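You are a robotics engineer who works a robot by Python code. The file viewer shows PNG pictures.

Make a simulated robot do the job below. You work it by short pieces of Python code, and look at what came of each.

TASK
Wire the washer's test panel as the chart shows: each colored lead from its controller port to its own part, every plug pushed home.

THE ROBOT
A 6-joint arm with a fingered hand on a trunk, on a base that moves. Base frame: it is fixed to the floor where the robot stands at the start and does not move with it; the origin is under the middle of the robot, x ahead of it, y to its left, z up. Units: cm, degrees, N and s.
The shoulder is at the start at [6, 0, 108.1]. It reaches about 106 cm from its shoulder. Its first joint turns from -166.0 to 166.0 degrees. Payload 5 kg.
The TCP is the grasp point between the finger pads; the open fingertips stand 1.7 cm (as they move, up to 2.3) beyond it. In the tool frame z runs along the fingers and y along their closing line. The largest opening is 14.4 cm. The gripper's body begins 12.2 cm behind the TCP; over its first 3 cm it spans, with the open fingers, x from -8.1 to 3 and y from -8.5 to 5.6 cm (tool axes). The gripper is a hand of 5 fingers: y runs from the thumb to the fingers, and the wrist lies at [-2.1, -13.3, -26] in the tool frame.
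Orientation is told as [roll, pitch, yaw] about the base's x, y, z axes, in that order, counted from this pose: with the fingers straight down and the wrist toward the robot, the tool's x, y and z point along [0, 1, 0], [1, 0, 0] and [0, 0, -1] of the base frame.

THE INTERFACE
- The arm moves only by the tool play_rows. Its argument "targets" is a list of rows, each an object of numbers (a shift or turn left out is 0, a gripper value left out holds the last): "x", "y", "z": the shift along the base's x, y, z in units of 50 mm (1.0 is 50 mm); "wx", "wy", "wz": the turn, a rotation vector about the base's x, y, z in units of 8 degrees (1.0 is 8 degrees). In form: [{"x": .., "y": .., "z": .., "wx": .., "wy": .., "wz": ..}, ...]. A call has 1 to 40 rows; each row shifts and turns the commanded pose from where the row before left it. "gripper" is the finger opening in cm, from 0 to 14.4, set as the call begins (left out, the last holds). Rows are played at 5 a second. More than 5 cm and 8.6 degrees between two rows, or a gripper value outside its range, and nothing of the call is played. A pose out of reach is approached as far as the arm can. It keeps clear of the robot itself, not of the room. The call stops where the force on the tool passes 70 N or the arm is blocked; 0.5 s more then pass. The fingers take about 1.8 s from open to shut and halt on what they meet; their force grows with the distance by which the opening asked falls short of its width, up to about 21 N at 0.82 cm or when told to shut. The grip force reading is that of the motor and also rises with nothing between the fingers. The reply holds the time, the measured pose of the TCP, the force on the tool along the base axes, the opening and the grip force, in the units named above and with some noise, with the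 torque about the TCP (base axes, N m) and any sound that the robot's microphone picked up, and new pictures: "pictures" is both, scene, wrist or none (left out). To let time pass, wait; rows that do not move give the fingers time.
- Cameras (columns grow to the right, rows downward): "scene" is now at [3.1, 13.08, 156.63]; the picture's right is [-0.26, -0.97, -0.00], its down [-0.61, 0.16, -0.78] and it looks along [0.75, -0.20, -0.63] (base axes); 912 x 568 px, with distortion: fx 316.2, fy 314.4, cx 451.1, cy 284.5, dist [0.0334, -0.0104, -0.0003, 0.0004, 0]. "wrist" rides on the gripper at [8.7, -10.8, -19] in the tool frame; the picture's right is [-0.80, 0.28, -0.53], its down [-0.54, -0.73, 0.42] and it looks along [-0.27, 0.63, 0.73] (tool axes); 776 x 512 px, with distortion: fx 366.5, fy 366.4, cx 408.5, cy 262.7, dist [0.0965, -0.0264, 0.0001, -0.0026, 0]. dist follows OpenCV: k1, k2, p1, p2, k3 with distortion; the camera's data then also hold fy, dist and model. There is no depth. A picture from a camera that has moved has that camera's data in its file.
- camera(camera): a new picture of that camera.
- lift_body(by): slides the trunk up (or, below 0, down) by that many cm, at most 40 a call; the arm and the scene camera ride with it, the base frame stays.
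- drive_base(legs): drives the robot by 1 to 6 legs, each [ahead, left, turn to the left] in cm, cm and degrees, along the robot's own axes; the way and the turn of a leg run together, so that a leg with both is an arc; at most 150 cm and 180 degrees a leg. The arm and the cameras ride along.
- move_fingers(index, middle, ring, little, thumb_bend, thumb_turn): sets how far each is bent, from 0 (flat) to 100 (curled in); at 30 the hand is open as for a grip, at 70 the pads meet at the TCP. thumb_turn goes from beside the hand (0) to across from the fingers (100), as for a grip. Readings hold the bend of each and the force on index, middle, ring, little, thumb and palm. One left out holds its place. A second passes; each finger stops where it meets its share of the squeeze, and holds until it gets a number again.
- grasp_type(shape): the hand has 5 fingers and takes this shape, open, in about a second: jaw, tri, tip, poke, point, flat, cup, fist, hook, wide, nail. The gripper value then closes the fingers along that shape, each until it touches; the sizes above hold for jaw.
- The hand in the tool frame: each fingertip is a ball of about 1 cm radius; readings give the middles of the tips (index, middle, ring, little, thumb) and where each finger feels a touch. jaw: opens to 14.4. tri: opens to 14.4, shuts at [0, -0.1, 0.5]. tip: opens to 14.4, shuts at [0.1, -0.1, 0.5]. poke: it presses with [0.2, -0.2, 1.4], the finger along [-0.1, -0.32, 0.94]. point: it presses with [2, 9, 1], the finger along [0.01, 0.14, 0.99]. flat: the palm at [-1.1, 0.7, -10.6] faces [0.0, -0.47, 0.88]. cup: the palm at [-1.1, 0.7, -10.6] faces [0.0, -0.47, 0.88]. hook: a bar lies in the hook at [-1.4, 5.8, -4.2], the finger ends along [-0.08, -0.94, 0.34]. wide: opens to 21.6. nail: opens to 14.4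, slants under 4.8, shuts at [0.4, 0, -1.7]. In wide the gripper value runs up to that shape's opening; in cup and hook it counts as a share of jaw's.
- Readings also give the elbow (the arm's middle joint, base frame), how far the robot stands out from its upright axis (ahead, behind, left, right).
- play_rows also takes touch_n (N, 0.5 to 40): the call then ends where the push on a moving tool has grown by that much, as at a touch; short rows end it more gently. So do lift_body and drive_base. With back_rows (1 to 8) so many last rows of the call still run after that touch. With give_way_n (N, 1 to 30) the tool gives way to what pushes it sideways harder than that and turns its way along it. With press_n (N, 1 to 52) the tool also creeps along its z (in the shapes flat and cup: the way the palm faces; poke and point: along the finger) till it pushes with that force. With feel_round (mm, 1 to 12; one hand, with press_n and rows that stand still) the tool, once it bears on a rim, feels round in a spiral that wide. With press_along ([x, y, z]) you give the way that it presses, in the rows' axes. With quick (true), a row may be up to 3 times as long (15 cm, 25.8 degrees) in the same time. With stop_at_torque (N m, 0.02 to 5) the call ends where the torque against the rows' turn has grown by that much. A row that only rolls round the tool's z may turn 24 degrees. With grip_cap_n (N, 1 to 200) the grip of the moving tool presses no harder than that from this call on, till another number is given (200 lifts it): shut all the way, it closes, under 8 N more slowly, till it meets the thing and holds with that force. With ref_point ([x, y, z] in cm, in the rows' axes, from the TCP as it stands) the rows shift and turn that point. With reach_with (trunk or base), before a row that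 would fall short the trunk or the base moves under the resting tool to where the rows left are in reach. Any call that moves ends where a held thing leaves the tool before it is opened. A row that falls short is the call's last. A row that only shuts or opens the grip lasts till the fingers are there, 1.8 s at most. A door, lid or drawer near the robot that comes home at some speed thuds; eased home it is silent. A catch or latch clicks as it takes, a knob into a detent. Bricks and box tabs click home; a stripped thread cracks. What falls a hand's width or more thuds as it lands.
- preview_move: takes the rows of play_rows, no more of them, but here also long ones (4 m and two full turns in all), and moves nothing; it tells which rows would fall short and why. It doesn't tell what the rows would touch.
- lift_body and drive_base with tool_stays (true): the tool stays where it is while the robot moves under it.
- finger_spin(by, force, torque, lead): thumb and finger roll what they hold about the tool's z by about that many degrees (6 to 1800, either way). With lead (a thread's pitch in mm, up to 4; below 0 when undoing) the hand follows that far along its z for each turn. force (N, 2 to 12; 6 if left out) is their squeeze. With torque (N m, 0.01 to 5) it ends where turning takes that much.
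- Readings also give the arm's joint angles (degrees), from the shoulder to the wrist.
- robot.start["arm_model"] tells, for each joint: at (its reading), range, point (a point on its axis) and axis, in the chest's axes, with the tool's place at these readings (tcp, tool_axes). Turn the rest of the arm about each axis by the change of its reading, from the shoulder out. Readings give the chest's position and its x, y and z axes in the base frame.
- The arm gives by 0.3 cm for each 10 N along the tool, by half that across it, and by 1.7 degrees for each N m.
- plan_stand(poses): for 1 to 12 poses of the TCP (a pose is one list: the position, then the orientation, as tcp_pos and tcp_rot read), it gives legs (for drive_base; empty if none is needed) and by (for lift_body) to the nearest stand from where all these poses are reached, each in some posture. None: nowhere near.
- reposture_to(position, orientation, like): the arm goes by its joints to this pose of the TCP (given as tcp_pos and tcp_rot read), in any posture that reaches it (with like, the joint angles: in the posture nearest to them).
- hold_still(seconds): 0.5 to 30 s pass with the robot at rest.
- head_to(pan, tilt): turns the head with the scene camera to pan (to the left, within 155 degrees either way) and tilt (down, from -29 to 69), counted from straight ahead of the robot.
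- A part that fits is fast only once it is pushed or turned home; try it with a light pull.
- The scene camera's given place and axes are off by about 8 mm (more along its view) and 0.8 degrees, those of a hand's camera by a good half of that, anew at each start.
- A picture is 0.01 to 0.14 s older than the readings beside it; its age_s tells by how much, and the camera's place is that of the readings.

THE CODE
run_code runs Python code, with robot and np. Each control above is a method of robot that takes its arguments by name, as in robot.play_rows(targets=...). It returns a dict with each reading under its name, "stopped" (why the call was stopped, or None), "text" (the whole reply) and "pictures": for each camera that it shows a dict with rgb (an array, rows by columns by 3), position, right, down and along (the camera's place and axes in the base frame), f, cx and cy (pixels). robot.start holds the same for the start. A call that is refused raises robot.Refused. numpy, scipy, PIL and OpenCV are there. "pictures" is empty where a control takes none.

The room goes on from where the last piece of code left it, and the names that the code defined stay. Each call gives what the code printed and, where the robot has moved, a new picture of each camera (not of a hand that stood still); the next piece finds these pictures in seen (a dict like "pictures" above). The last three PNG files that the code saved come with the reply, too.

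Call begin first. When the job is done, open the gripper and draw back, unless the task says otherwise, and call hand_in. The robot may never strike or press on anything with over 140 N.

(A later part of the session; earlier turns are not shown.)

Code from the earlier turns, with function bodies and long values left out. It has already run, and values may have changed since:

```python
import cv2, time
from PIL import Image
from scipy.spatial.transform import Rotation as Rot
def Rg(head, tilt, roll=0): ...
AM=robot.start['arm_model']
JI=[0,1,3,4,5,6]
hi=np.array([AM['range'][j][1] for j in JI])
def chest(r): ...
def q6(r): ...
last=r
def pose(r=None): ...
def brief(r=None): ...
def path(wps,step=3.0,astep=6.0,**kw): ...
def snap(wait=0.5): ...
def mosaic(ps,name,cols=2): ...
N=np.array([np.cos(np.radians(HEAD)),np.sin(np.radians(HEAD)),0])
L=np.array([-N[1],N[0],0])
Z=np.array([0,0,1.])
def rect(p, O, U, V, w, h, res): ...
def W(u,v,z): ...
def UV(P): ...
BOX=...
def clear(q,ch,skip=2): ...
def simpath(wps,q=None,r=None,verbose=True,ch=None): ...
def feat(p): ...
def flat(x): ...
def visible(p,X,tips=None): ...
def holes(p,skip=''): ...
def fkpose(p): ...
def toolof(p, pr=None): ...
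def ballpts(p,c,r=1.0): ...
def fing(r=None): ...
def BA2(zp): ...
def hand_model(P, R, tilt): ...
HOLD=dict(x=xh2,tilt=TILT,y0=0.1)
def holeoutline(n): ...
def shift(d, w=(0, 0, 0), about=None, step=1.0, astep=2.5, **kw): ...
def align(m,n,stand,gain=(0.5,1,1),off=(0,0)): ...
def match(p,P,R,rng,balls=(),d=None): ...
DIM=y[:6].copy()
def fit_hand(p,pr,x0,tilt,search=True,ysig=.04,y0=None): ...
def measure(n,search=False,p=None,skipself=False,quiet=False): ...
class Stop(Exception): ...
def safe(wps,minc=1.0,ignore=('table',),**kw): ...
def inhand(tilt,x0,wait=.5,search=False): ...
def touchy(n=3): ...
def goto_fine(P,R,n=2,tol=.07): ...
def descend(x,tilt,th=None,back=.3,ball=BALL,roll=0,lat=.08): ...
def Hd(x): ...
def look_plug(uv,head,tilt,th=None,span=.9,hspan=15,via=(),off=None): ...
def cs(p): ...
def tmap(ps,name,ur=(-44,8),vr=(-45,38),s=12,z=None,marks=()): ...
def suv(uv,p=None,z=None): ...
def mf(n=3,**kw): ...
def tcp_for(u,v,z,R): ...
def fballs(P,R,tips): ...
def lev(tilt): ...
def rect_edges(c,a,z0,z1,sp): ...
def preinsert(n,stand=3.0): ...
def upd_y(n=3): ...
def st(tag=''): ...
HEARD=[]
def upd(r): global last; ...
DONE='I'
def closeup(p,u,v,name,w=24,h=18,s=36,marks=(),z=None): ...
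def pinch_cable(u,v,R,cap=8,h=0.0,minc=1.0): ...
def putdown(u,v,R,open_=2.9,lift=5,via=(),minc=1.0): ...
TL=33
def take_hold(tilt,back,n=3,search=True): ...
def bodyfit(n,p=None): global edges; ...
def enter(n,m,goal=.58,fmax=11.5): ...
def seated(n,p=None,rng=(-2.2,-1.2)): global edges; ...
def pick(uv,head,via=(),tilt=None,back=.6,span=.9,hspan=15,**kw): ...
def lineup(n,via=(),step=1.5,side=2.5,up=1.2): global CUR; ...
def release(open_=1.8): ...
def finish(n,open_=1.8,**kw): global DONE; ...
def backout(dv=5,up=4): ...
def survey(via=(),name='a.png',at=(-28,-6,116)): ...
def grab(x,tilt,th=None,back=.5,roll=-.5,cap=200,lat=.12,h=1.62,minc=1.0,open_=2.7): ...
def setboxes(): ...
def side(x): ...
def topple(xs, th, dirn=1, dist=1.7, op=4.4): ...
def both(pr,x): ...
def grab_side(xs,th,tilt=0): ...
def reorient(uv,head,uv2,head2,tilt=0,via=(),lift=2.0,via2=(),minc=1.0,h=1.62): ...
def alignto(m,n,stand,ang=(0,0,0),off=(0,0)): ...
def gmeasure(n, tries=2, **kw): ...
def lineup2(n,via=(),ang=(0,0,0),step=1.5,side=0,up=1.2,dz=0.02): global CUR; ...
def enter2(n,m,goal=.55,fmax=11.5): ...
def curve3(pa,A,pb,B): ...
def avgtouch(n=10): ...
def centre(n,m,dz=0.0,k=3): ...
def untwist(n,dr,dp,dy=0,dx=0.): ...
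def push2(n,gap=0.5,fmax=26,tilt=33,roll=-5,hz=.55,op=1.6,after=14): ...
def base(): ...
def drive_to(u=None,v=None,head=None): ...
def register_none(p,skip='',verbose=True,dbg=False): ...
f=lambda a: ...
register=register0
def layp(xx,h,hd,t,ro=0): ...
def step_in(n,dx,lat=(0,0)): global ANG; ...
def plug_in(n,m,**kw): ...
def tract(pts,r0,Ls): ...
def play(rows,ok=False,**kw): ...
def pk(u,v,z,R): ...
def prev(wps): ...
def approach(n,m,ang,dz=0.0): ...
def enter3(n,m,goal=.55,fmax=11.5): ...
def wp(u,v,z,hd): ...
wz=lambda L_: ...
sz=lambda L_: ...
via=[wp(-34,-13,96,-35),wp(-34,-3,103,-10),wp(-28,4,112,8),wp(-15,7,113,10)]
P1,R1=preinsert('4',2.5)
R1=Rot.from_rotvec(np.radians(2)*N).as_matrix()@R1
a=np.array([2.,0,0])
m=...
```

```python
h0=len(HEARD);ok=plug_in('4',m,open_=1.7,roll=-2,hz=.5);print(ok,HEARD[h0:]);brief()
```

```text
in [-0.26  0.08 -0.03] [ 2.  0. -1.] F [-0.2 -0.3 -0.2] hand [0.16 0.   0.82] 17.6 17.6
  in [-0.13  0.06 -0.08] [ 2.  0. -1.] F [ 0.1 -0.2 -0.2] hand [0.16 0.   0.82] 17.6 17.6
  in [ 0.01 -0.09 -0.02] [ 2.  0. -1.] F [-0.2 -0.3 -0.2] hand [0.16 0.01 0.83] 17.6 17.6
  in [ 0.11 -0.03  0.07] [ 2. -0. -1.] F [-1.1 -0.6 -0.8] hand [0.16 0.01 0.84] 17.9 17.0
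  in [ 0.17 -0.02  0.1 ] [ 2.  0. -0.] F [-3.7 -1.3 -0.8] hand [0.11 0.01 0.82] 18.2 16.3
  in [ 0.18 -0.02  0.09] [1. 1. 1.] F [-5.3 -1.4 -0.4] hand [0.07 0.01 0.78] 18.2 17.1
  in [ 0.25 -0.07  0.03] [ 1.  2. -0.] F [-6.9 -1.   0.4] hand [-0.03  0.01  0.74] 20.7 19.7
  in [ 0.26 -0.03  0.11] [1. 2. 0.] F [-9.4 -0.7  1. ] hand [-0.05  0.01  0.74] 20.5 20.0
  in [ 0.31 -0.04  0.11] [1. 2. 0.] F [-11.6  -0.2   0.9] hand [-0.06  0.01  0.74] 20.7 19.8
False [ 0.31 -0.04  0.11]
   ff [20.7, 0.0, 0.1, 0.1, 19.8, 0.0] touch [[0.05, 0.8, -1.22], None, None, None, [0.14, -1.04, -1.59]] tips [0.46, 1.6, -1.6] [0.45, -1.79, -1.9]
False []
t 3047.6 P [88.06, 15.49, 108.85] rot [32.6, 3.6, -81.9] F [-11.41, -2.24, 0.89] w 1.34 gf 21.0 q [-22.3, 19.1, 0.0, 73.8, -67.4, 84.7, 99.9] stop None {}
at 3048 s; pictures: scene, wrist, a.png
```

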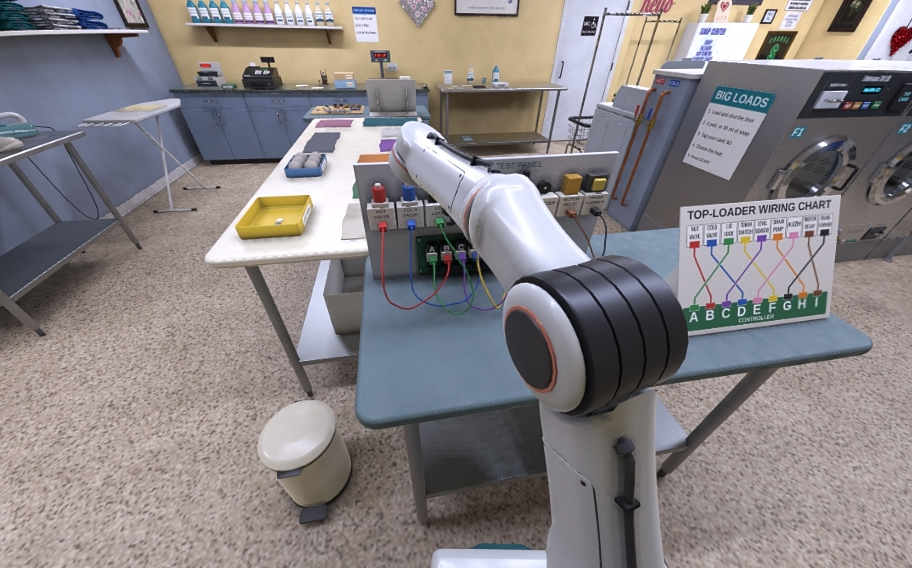

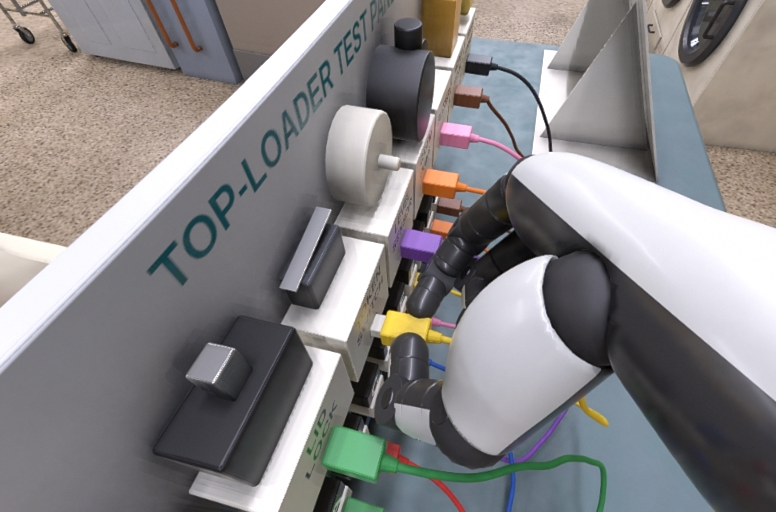

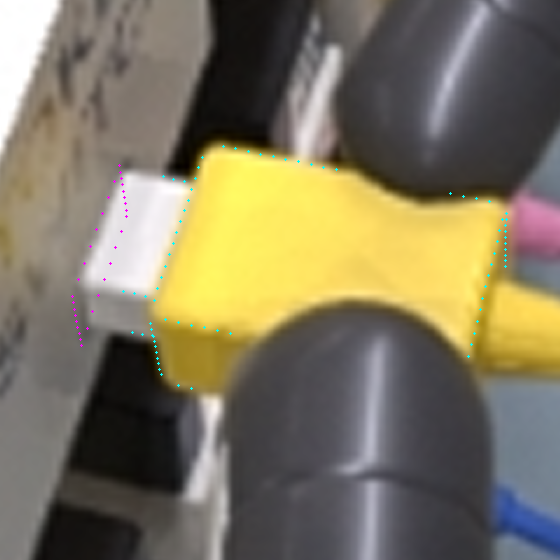

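```python
d,F,im=step_in('4',-.08)
for k in range(3):
    d,F,im=untwist('4',-.9,-1.0,dx=.03)
    if d[0]>.44: break
mosaic([im],'a.png',1);fing()
```

```text
in [ 0.32 -0.03  0.11] [1. 2. 0.] F [-9.8 -0.7  0.9] hand [-0.06  0.01  0.75] 20.6 19.7
  in [ 0.38 -0.02  0.11] [ 0.  2. -0.] F [-9.2  0.6  0.5] hand [-0.05  0.01  0.75] 20.0 19.7
  in [ 0.44 -0.03  0.08] [-0.  2. -1.] F [-6.7 -0.9  0.9] hand [-0.04  0.01  0.8 ] 18.9 18.2
  in [ 0.53 -0.02  0.1 ] [-1. -0.  1.] F [-6.2 -1.1  1.2] hand [-0.07  0.02  0.76] 19.0 17.9
   ff [19.0, 0.1, 0.1, 0.0, 17.9, 0.0] touch [[0.24, 0.86, -1.36], None, None, None, [0.13, -0.92, -1.52]] tips [0.44, 1.6, -1.61] [0.3, -1.81, -1.91]
at 3056 s; pictures: scene, wrist, a.png
```

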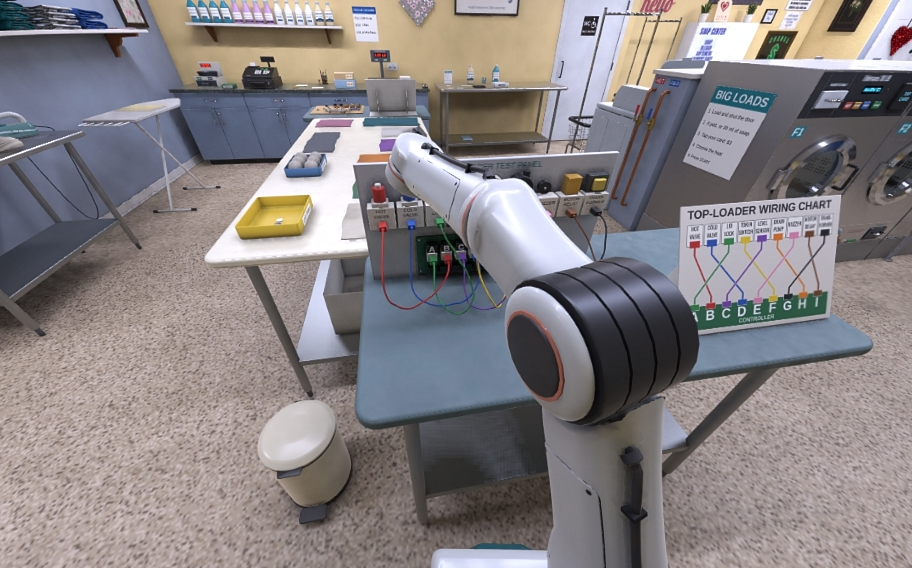

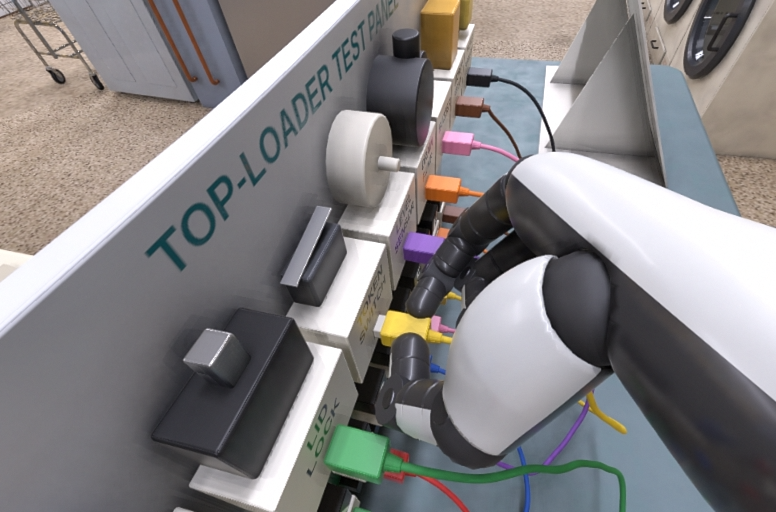

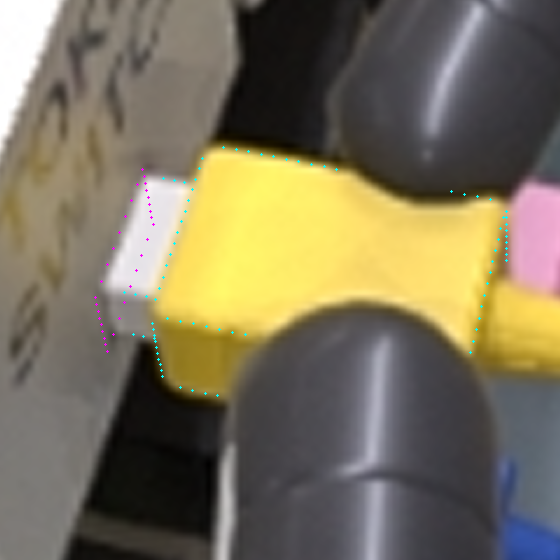

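```python
d,F,im=step_in('4',.08)
h0=len(HEARD);ims=finish('4',open_=1.7,roll=-2,hz=.5);mosaic(ims,'a.png',3);setboxes();print(DONE,HEARD[h0:]);brief()
```

```text
  in [ 0.53 -0.03  0.1 ] [-1. -0.  1.] F [-6.9 -1.   1.1] hand [-0.09  0.02  0.75] 19.0 18.2
 released F [-0.2 -0.1 -0.2] [0.2, 0.0, 0.0, 0.0, 0.1, 0.0] 1.68
 port 4 gap 0.60 [-0.02  0.03  0.3  -2.15  2.17] e 0.25
  >> 3084.1 ['heard: snap']
  start F [ 0.1 -0.1  0.1] touch 0.32; 0.31:-4 0.35:-6 0.41:-9 0.46:-11 0.71:-9 0.73:-9 0.86:-9 0.96:-11 0.97:-16 end F [-15.8   0.7  -0.1] [7.3, 0.0, 0.0, 0.0, 8.8, 0.1] [[0.98, 0.68, -0.48], None, None, None, [1.11, -0.66, -0.7]]
 port 4 gap 0.07 [-0.01  0.11  0.04 -0.5   1.08] e 0.25
I8HG9FE76DCBA21354 [(3084.1, ['heard: snap'])]
t 3094.4 P [86.21, 15.0, 110.66] rot [32.8, -1.7, -80.2] F [-0.12, 0.09, 0.11] w 1.57 gf 0.1 q [-24.3, 15.4, 0.0, 78.0, -73.1, 85.7, 99.6] stop None {}
at 3094 s; pictures: scene, wrist, a.png
```

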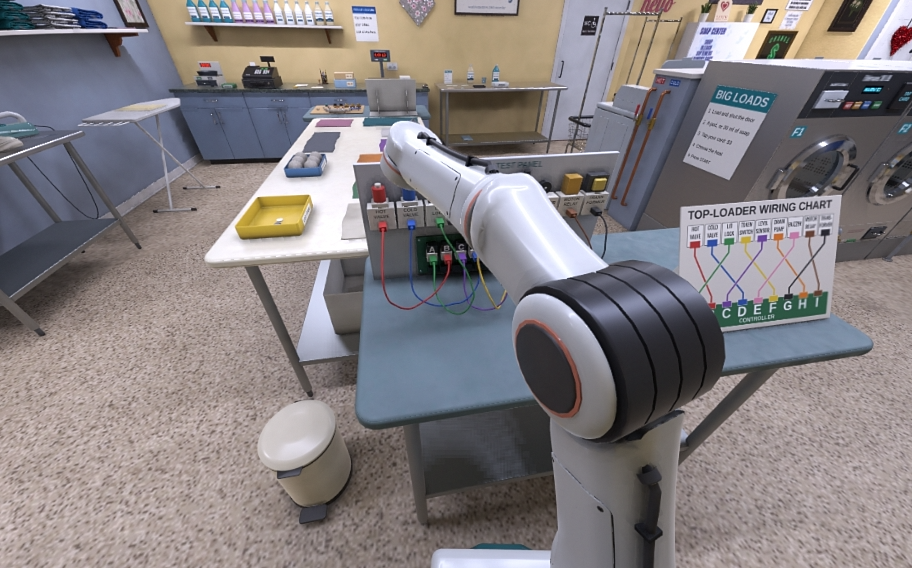

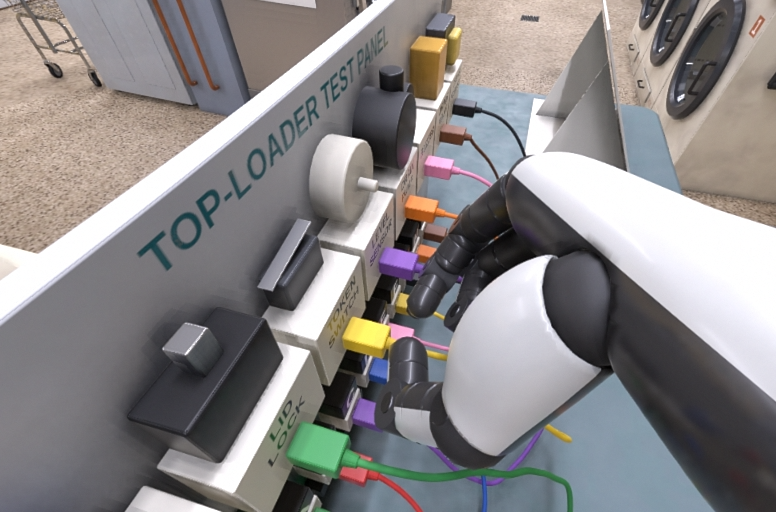

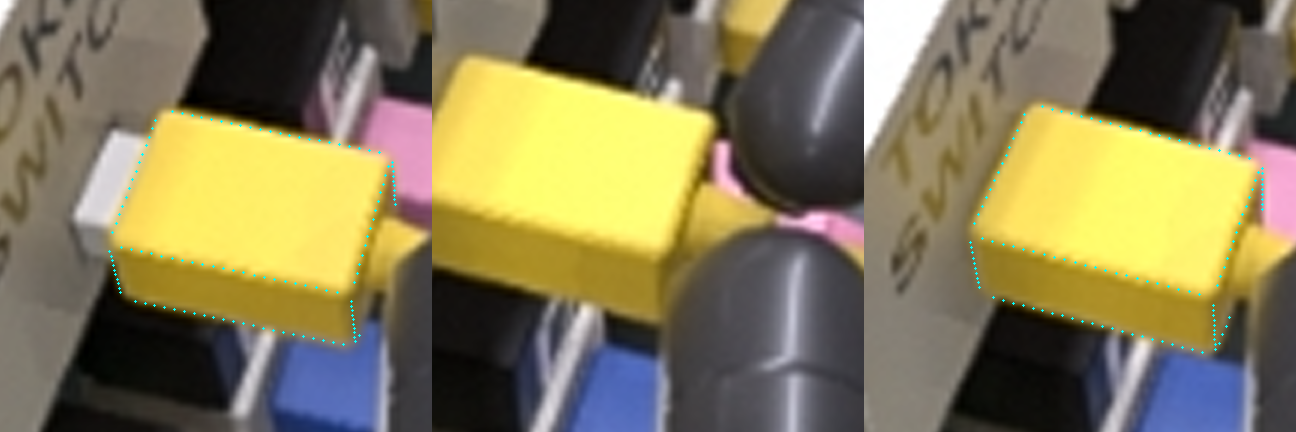

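```python
P,R=pose();safe([(P-1.5*N+4*Z,None)],step=1.0,gripper=2.7,ignore=('table',)+tuple(k for k in BOX if k.startswith('plug')))
INS=[]
R=Rg(10,TL,0)
for v in [14,21,28,7,0,-7,-14,-21,-26]:
    w=[(tcp_for(-7.0,v-1.5,116.0,R),R)]
    safe(w,step=1.5,touch_n=None) if False else safe(w,step=1.5)
    p=snap();INS.append((v,p))
brief()
mosaic([cv2.resize(p['rgb'],(582,384),interpolation=cv2.INTER_AREA) for v,p in INS],'a.png',3)
```

```text
t 3115.6 P [89.87, -19.16, 114.39] rot [32.8, 0.1, -79.9] F [-0.14, 0.1, -0.03] w 2.29 gf 0.0 q [13.1, 17.0, 0.0, 69.9, -44.8, 62.1, 69.8] stop None {}
at 3116 s; pictures: scene, wrist, a.png
```

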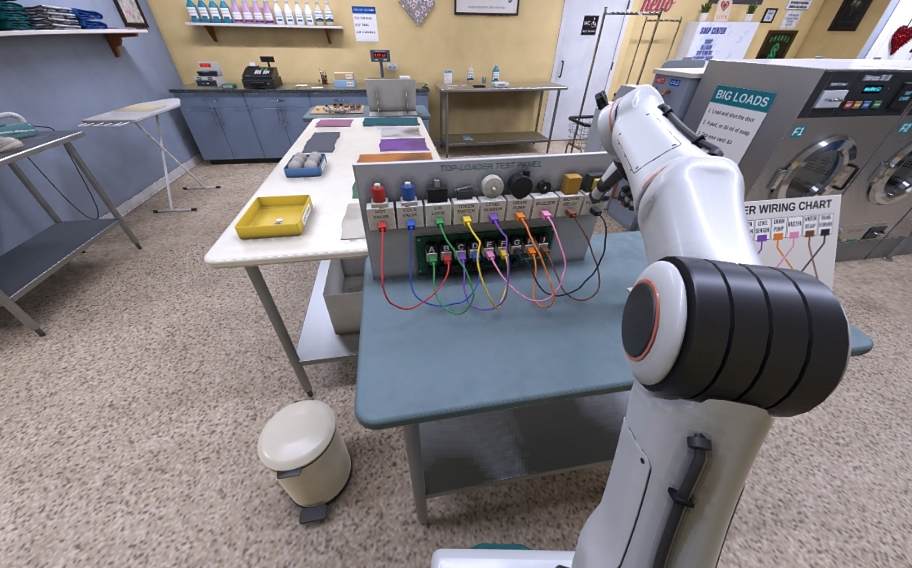

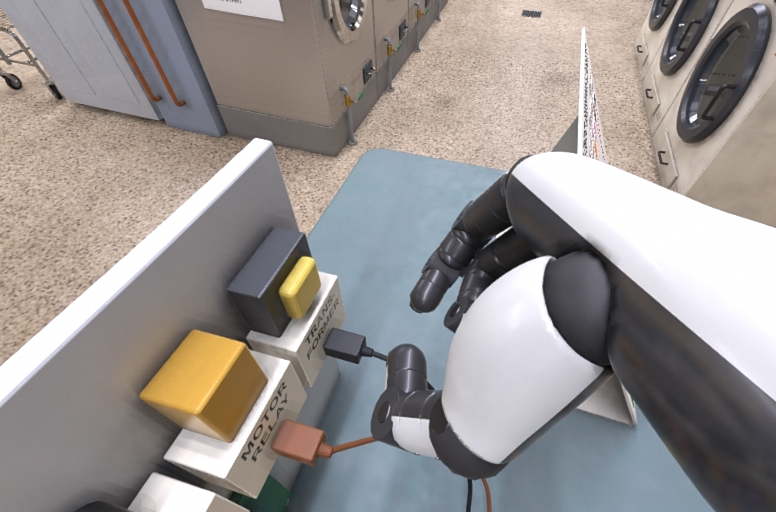

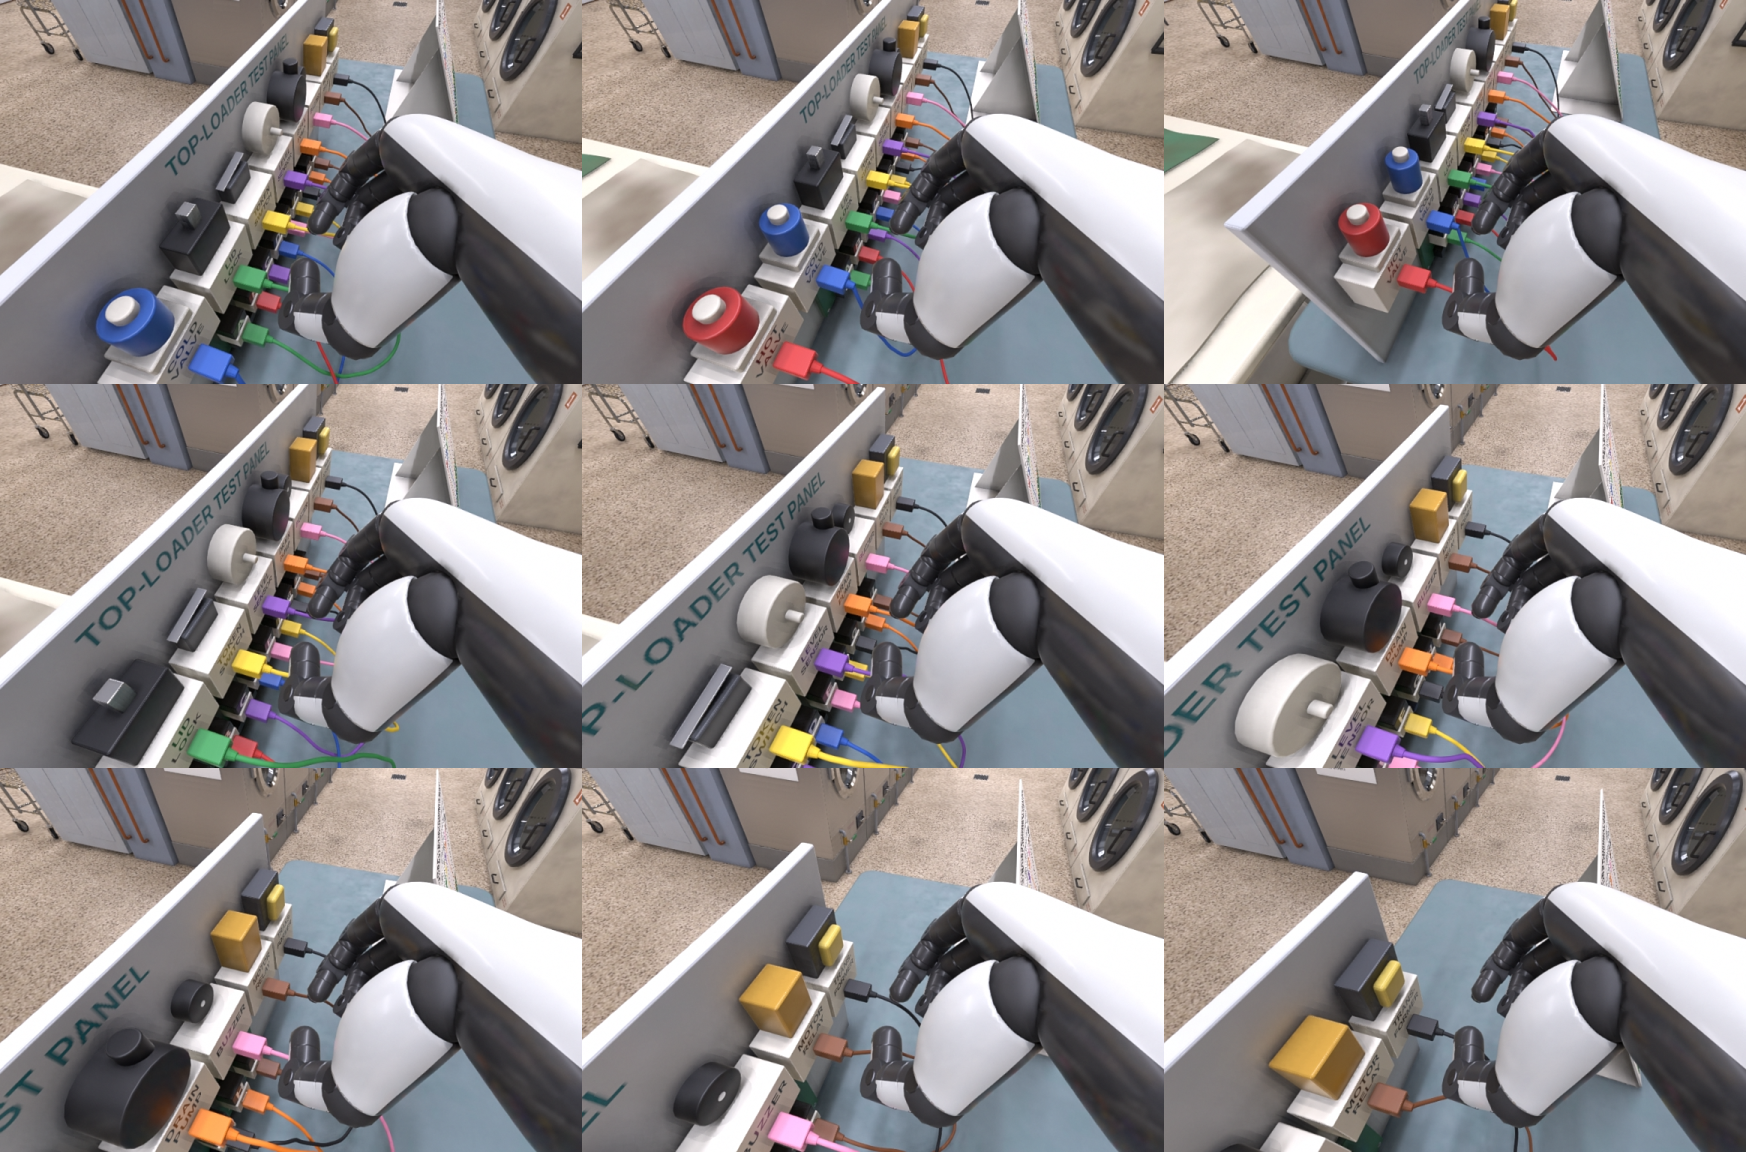

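```python
import io,contextlib
D=dict(INS);ims=[];res={}
up={'1':[28,21],'2':[21,14,28],'3':[14,7,21],'4':[7,0,14],'5':[0,-7,7],'6':[-7,-14,0],'7':[-14,-21,-7],'8':[-21,-26,-14],'9':[-26,-21,-14]}
lo={'A':[14,21],'B':[14,21],'C':[7,14],'D':[0,14,7],'E':[0,7],'F':[-7,7],'G':[-7,0],'H':[-14,0],'I':[-21,-14,-7]}
for n,vs in {**up,**lo}.items():
    g=[];first=None
    for v in vs:
        try:
            with contextlib.redirect_stdout(io.StringIO()): gap,im=seated(n,D[v])
            g.append(round(float(gap),2))
            if first is None: first=im
        except Exception as ex: g.append(str(ex)[:20])
    res[n]=g;first=cv2.resize(first,(300,300));cv2.putText(first,n,(5,25),0,.9,(255,0,0),2);ims.append(first)
print(res);mosaic(ims,'a.png',6)
```

```text
{'1': [0.03, 0.18], '2': [0.07, 0.09, 0.07], '3': [0.08, 0.12, 0.03], '4': [0.06, 0.18, 0.05], '5': [0.11, 0.16, 0.06], '6': [0.05, 0.23, 0.06], '7': [0.07, 0.25, 0.04], '8': [0.04, 0.02, 0.07], '9': [0.09, 0.1, 0.1], 'A': [-0.09, -0.14], 'B': [0.08, 0.02], 'C': [0.11, 0.11], 'D': [0.05, 0.05, 0.16], 'E': [0.11, 0.17], 'F': [0.11, 0.14], 'G': [0.08, 0.06], 'H': [0.19, 0.19], 'I': [-0.14, 0.13, 0.04]}
at 3116 s; pictures: a.png
```

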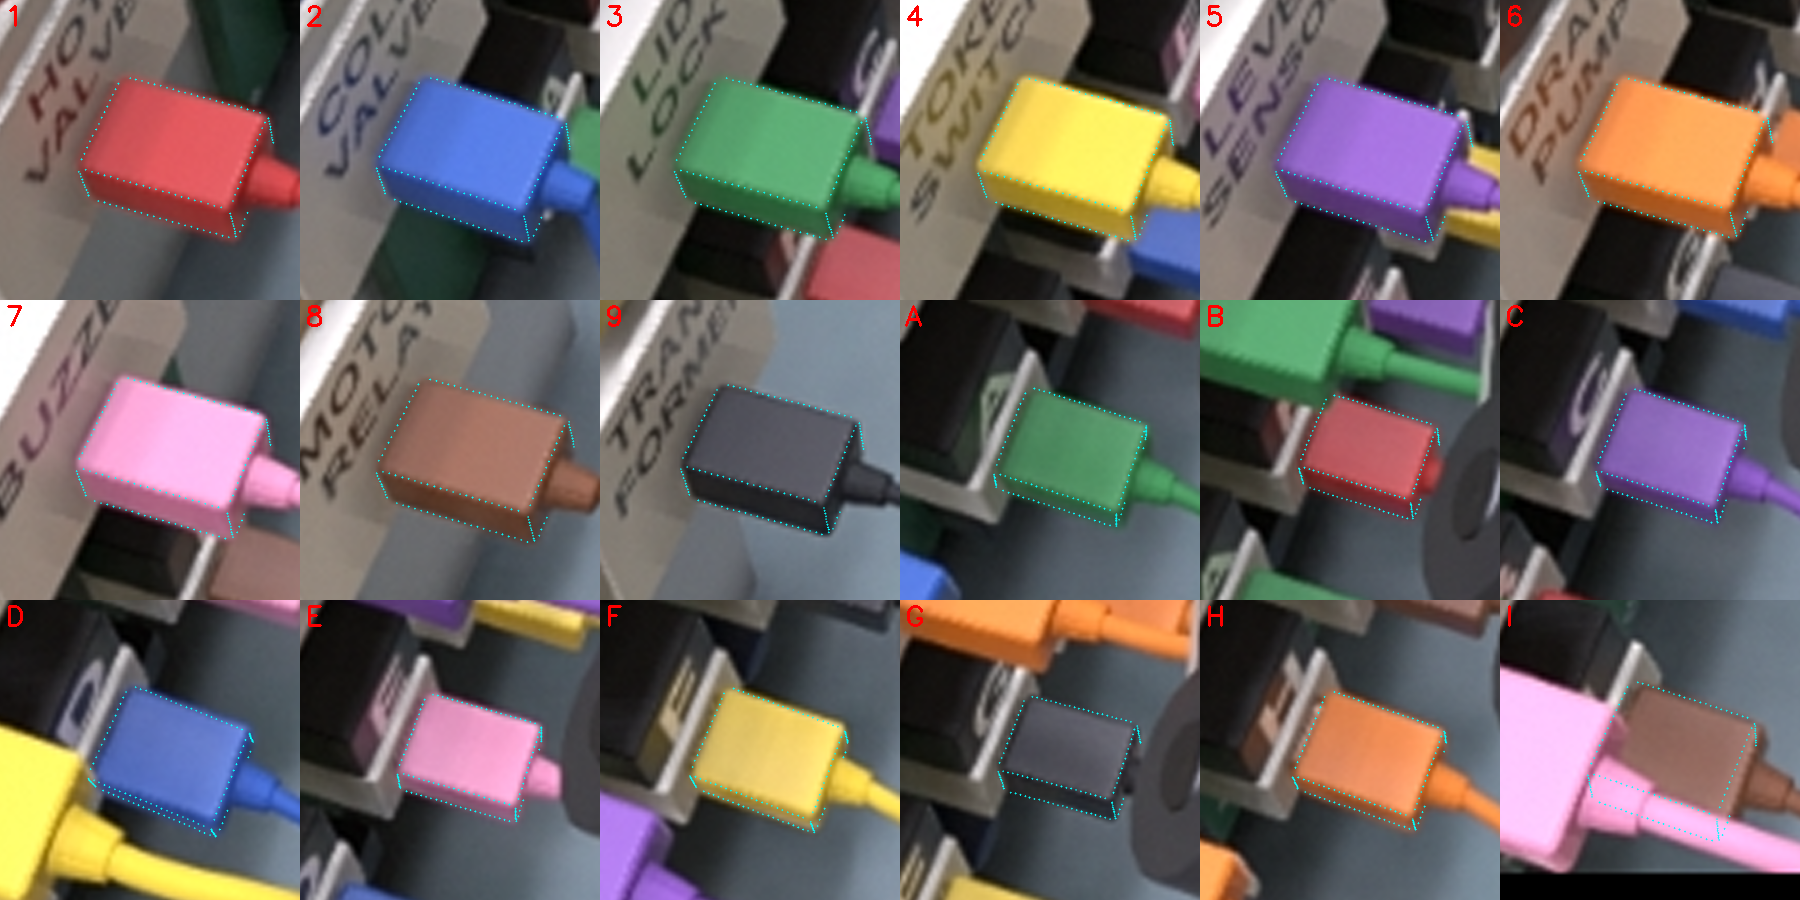

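```python
outs=[]
for v in [21,14,7,0,-7,-14]:
    p=D[v];pr=register(p,skip=DONE,verbose=False)[0];s=40
    im,_,_=rect(pr,W(-1.5,0,98.43+DIM[2]/2),-L,-N,38,6,1/s)
    for u in (0,-DIM[0]):
        y=int(round((1.5-u)*s))
        for x in range(0,im.shape[1],6): im[y,x]=(0,255,255)
    cv2.putText(im,str(v),(5,25),0,.8,(255,0,0),2);outs.append(im)
Image.fromarray(np.vstack(outs)).save('a.png');print(DIM)
```

```text
[2.73 1.74 1.26 1.1  1.17 0.76]
at 3116 s; pictures: a.png
```

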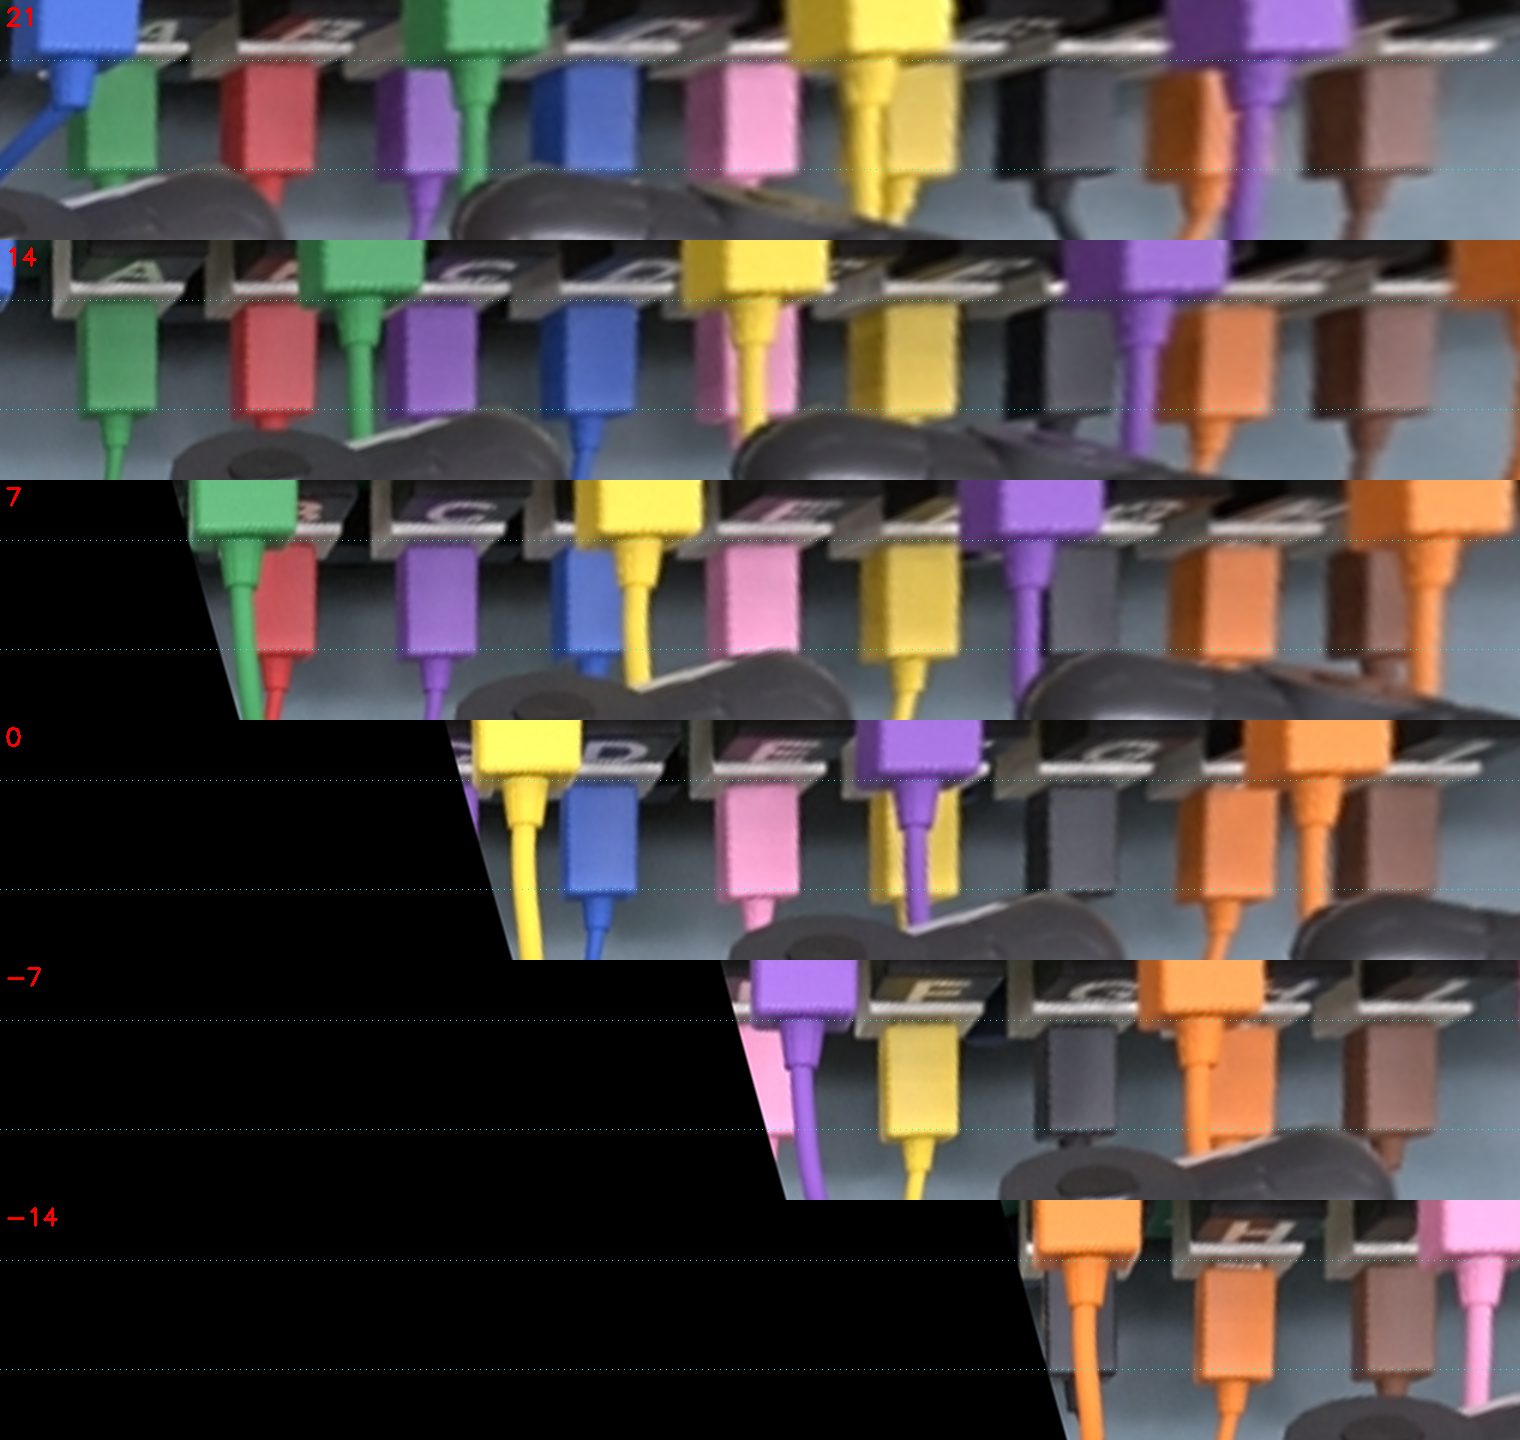

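```python
R=Rg(10,10,0)
w=[(tcp_for(-9,-16,118,Rg(10,TL)),Rg(10,TL)),(tcp_for(-9.5,-16,117,R),R)]
simpath(w+[(tcp_for(-9.5,14,117,R),R)])
safe(w,step=1.5,astep=4);INS2=[]
for v in [-16,-13,-10,-6.5,-3,1,5,9,13]:
    safe([(tcp_for(-9.5,v,117,R),R)],step=1.5);p=snap();INS2.append((v,p))
print(UV(p['position']))
outs=[]
for v,p in INS2:
    pr=register(p,skip=DONE,verbose=False)[0];s=40
    im,_,_=rect(pr,W(-1.4,0,98.43+DIM[2]/2),-L,-N,38,4.6,1/s)
    cv2.putText(im,str(v),(5,25),0,.8,(255,0,0),2);outs.append(im)
Image.fromarray(np.vstack(outs)).save('a.png')
```

```text
Traceback (most recent call last):
  File "code266", line 3, in <module>
    simpath(w+[(tcp_for(-9.5,14,117,R),R)])
    ~~~~~~~^^^^^^^^^^^^^^^^^^^^^^^^^^^^^^^^
  File "code14", line 36, in simpath
    q2,e=ik(P+d*i/n,Rot.from_rotvec(w*i/n).as_matrix()@R,q,ch);worst=max(worst,e);mj=max(mj,np.abs(q2-q).max());q=q2
         ~~^^^^^^^^^^^^^^^^^^^^^^^^^^^^^^^^^^^^^^^^^^^^^^^^^^^
  File "code5", line 29, in ik
    s=least_squares(f,np.clip(q0,lo+.1,hi-.1),bounds=(lo,hi),max_nfev=60)
                                 ~~^~~
TypeError: unsupported operand type(s) for +: 'dict' and 'float'
at 3116 s; pictures: none, as the robot has not moved
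```

```python
print(hi)
am=robot.start['arm_model'];print(str(am)[:900])
import types,dis
used={}
def gl(co):
    s_=set(i.argval for i in dis.get_instructions(co) if i.opname=='LOAD_GLOBAL')
    for c_ in co.co_consts:
        if isinstance(c_,types.CodeType): s_|=gl(c_)
    return s_
for k_,f_ in list(globals().items()):
    if isinstance(f_,types.FunctionType) and f_.__code__.co_filename.startswith('code'):
        for g_ in gl(f_.__code__)&{'lo','up','D','res','s','g','a','w','x','y','u','v','n','vs','first','ims','outs','im','p','pr','pw','ps','wz','sz','via','ign','P1','R1','Rq','d','F','k','wp','io'}: used.setdefault(g_,[]).append(k_)
print(used)
```

```text
[164. 118. 147. 164. 164. 172.]
{'at': [69.08, -1.12, 0.0, 76.26, -0.95, 109.24, -99.69], 'range': [[-164.0, 164.0], [-84.0, 118.0], [0.0, 0.0], [2.0, 147.0], [-164.0, 164.0], [-164.0, 164.0], [-172.0, 172.0]], 'point': [[5.99, 0.05, -17.14], [5.99, 0.06, 0.02], [5.91, 0.26, 10.63], [7.13, -2.94, 35.47], [11.31, -13.85, 42.63], [20.93, -39.03, 49.8], [25.15, -39.03, 44.21]], 'axis': [[0.0001, -0.0005, -1.0], [0.9341, 0.3571, -0.0001], [0.0, 0.0, 0.0], [0.9341, 0.3571, -0.0001], [0.3451, -0.9027, 0.257], [0.9827, -0.1458, 0.1146], [0.602, -0.0006, -0.7985]], 'slides': [False, False, False, False, False, False, False], 'tcp': [34.27, -36.92, 23.78], 'tool_axes': [[0.0002, 1.0, -0.0006], [1.0, -0.0002, 0.0003], [0.0003, -0.0006, -1.0]]}
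{'lo': ['ik', 'ikall']}
at 3116 s; pictures: none, as the robot has not moved
```

```python
lo=np.array([AM['range'][j][0] for j in JI],float);print(lo,hi)
R=Rg(10,10,0)
w=[(tcp_for(-9,-16,118,Rg(10,TL)),Rg(10,TL)),(tcp_for(-9.5,-16,117,R),R)]
simpath(w+[(tcp_for(-9.5,14,117,R),R)])
safe(w,step=1.5,astep=4);INS2=[]
for v in [-16,-13,-10,-6.5,-3,1,5,9,13]:
    safe([(tcp_for(-9.5,v,117,R),R)],step=1.5);p=snap();INS2.append((v,p))
print(UV(p['position']))
outs=[]
for v,p in INS2:
    pr=register(p,skip=DONE,verbose=False)[0];s=40
    im,_,_=rect(pr,W(-1.4,0,98.43+DIM[2]/2),-L,-N,38,4.6,1/s)
    cv2.putText(im,str(v),(5,25),0,.8,(255,0,0),2);outs.append(im)
Image.fromarray(np.vstack(outs)).save('a.png')
```

```text
[-164.  -84.    2. -164. -164. -172.] [164. 118. 147. 164. 164. 172.]
  sim [ -8.34 -16.   116.34] [  2.   8.  79. -54.  69.  79.] err 0.00 jump 4 {}
  sim [ -9.54 -16.   115.22] [  0.  25.  51. -68. 105.  46.] err 0.00 jump 10 {}
  sim [ -9.54  14.   115.22] [-29.  31.  42. -91. 136.  49.] err 0.00 jump 10 {}
[ -4.4   23.83 135.6 ]
at 3133 s; pictures: scene, wrist, a.png
```

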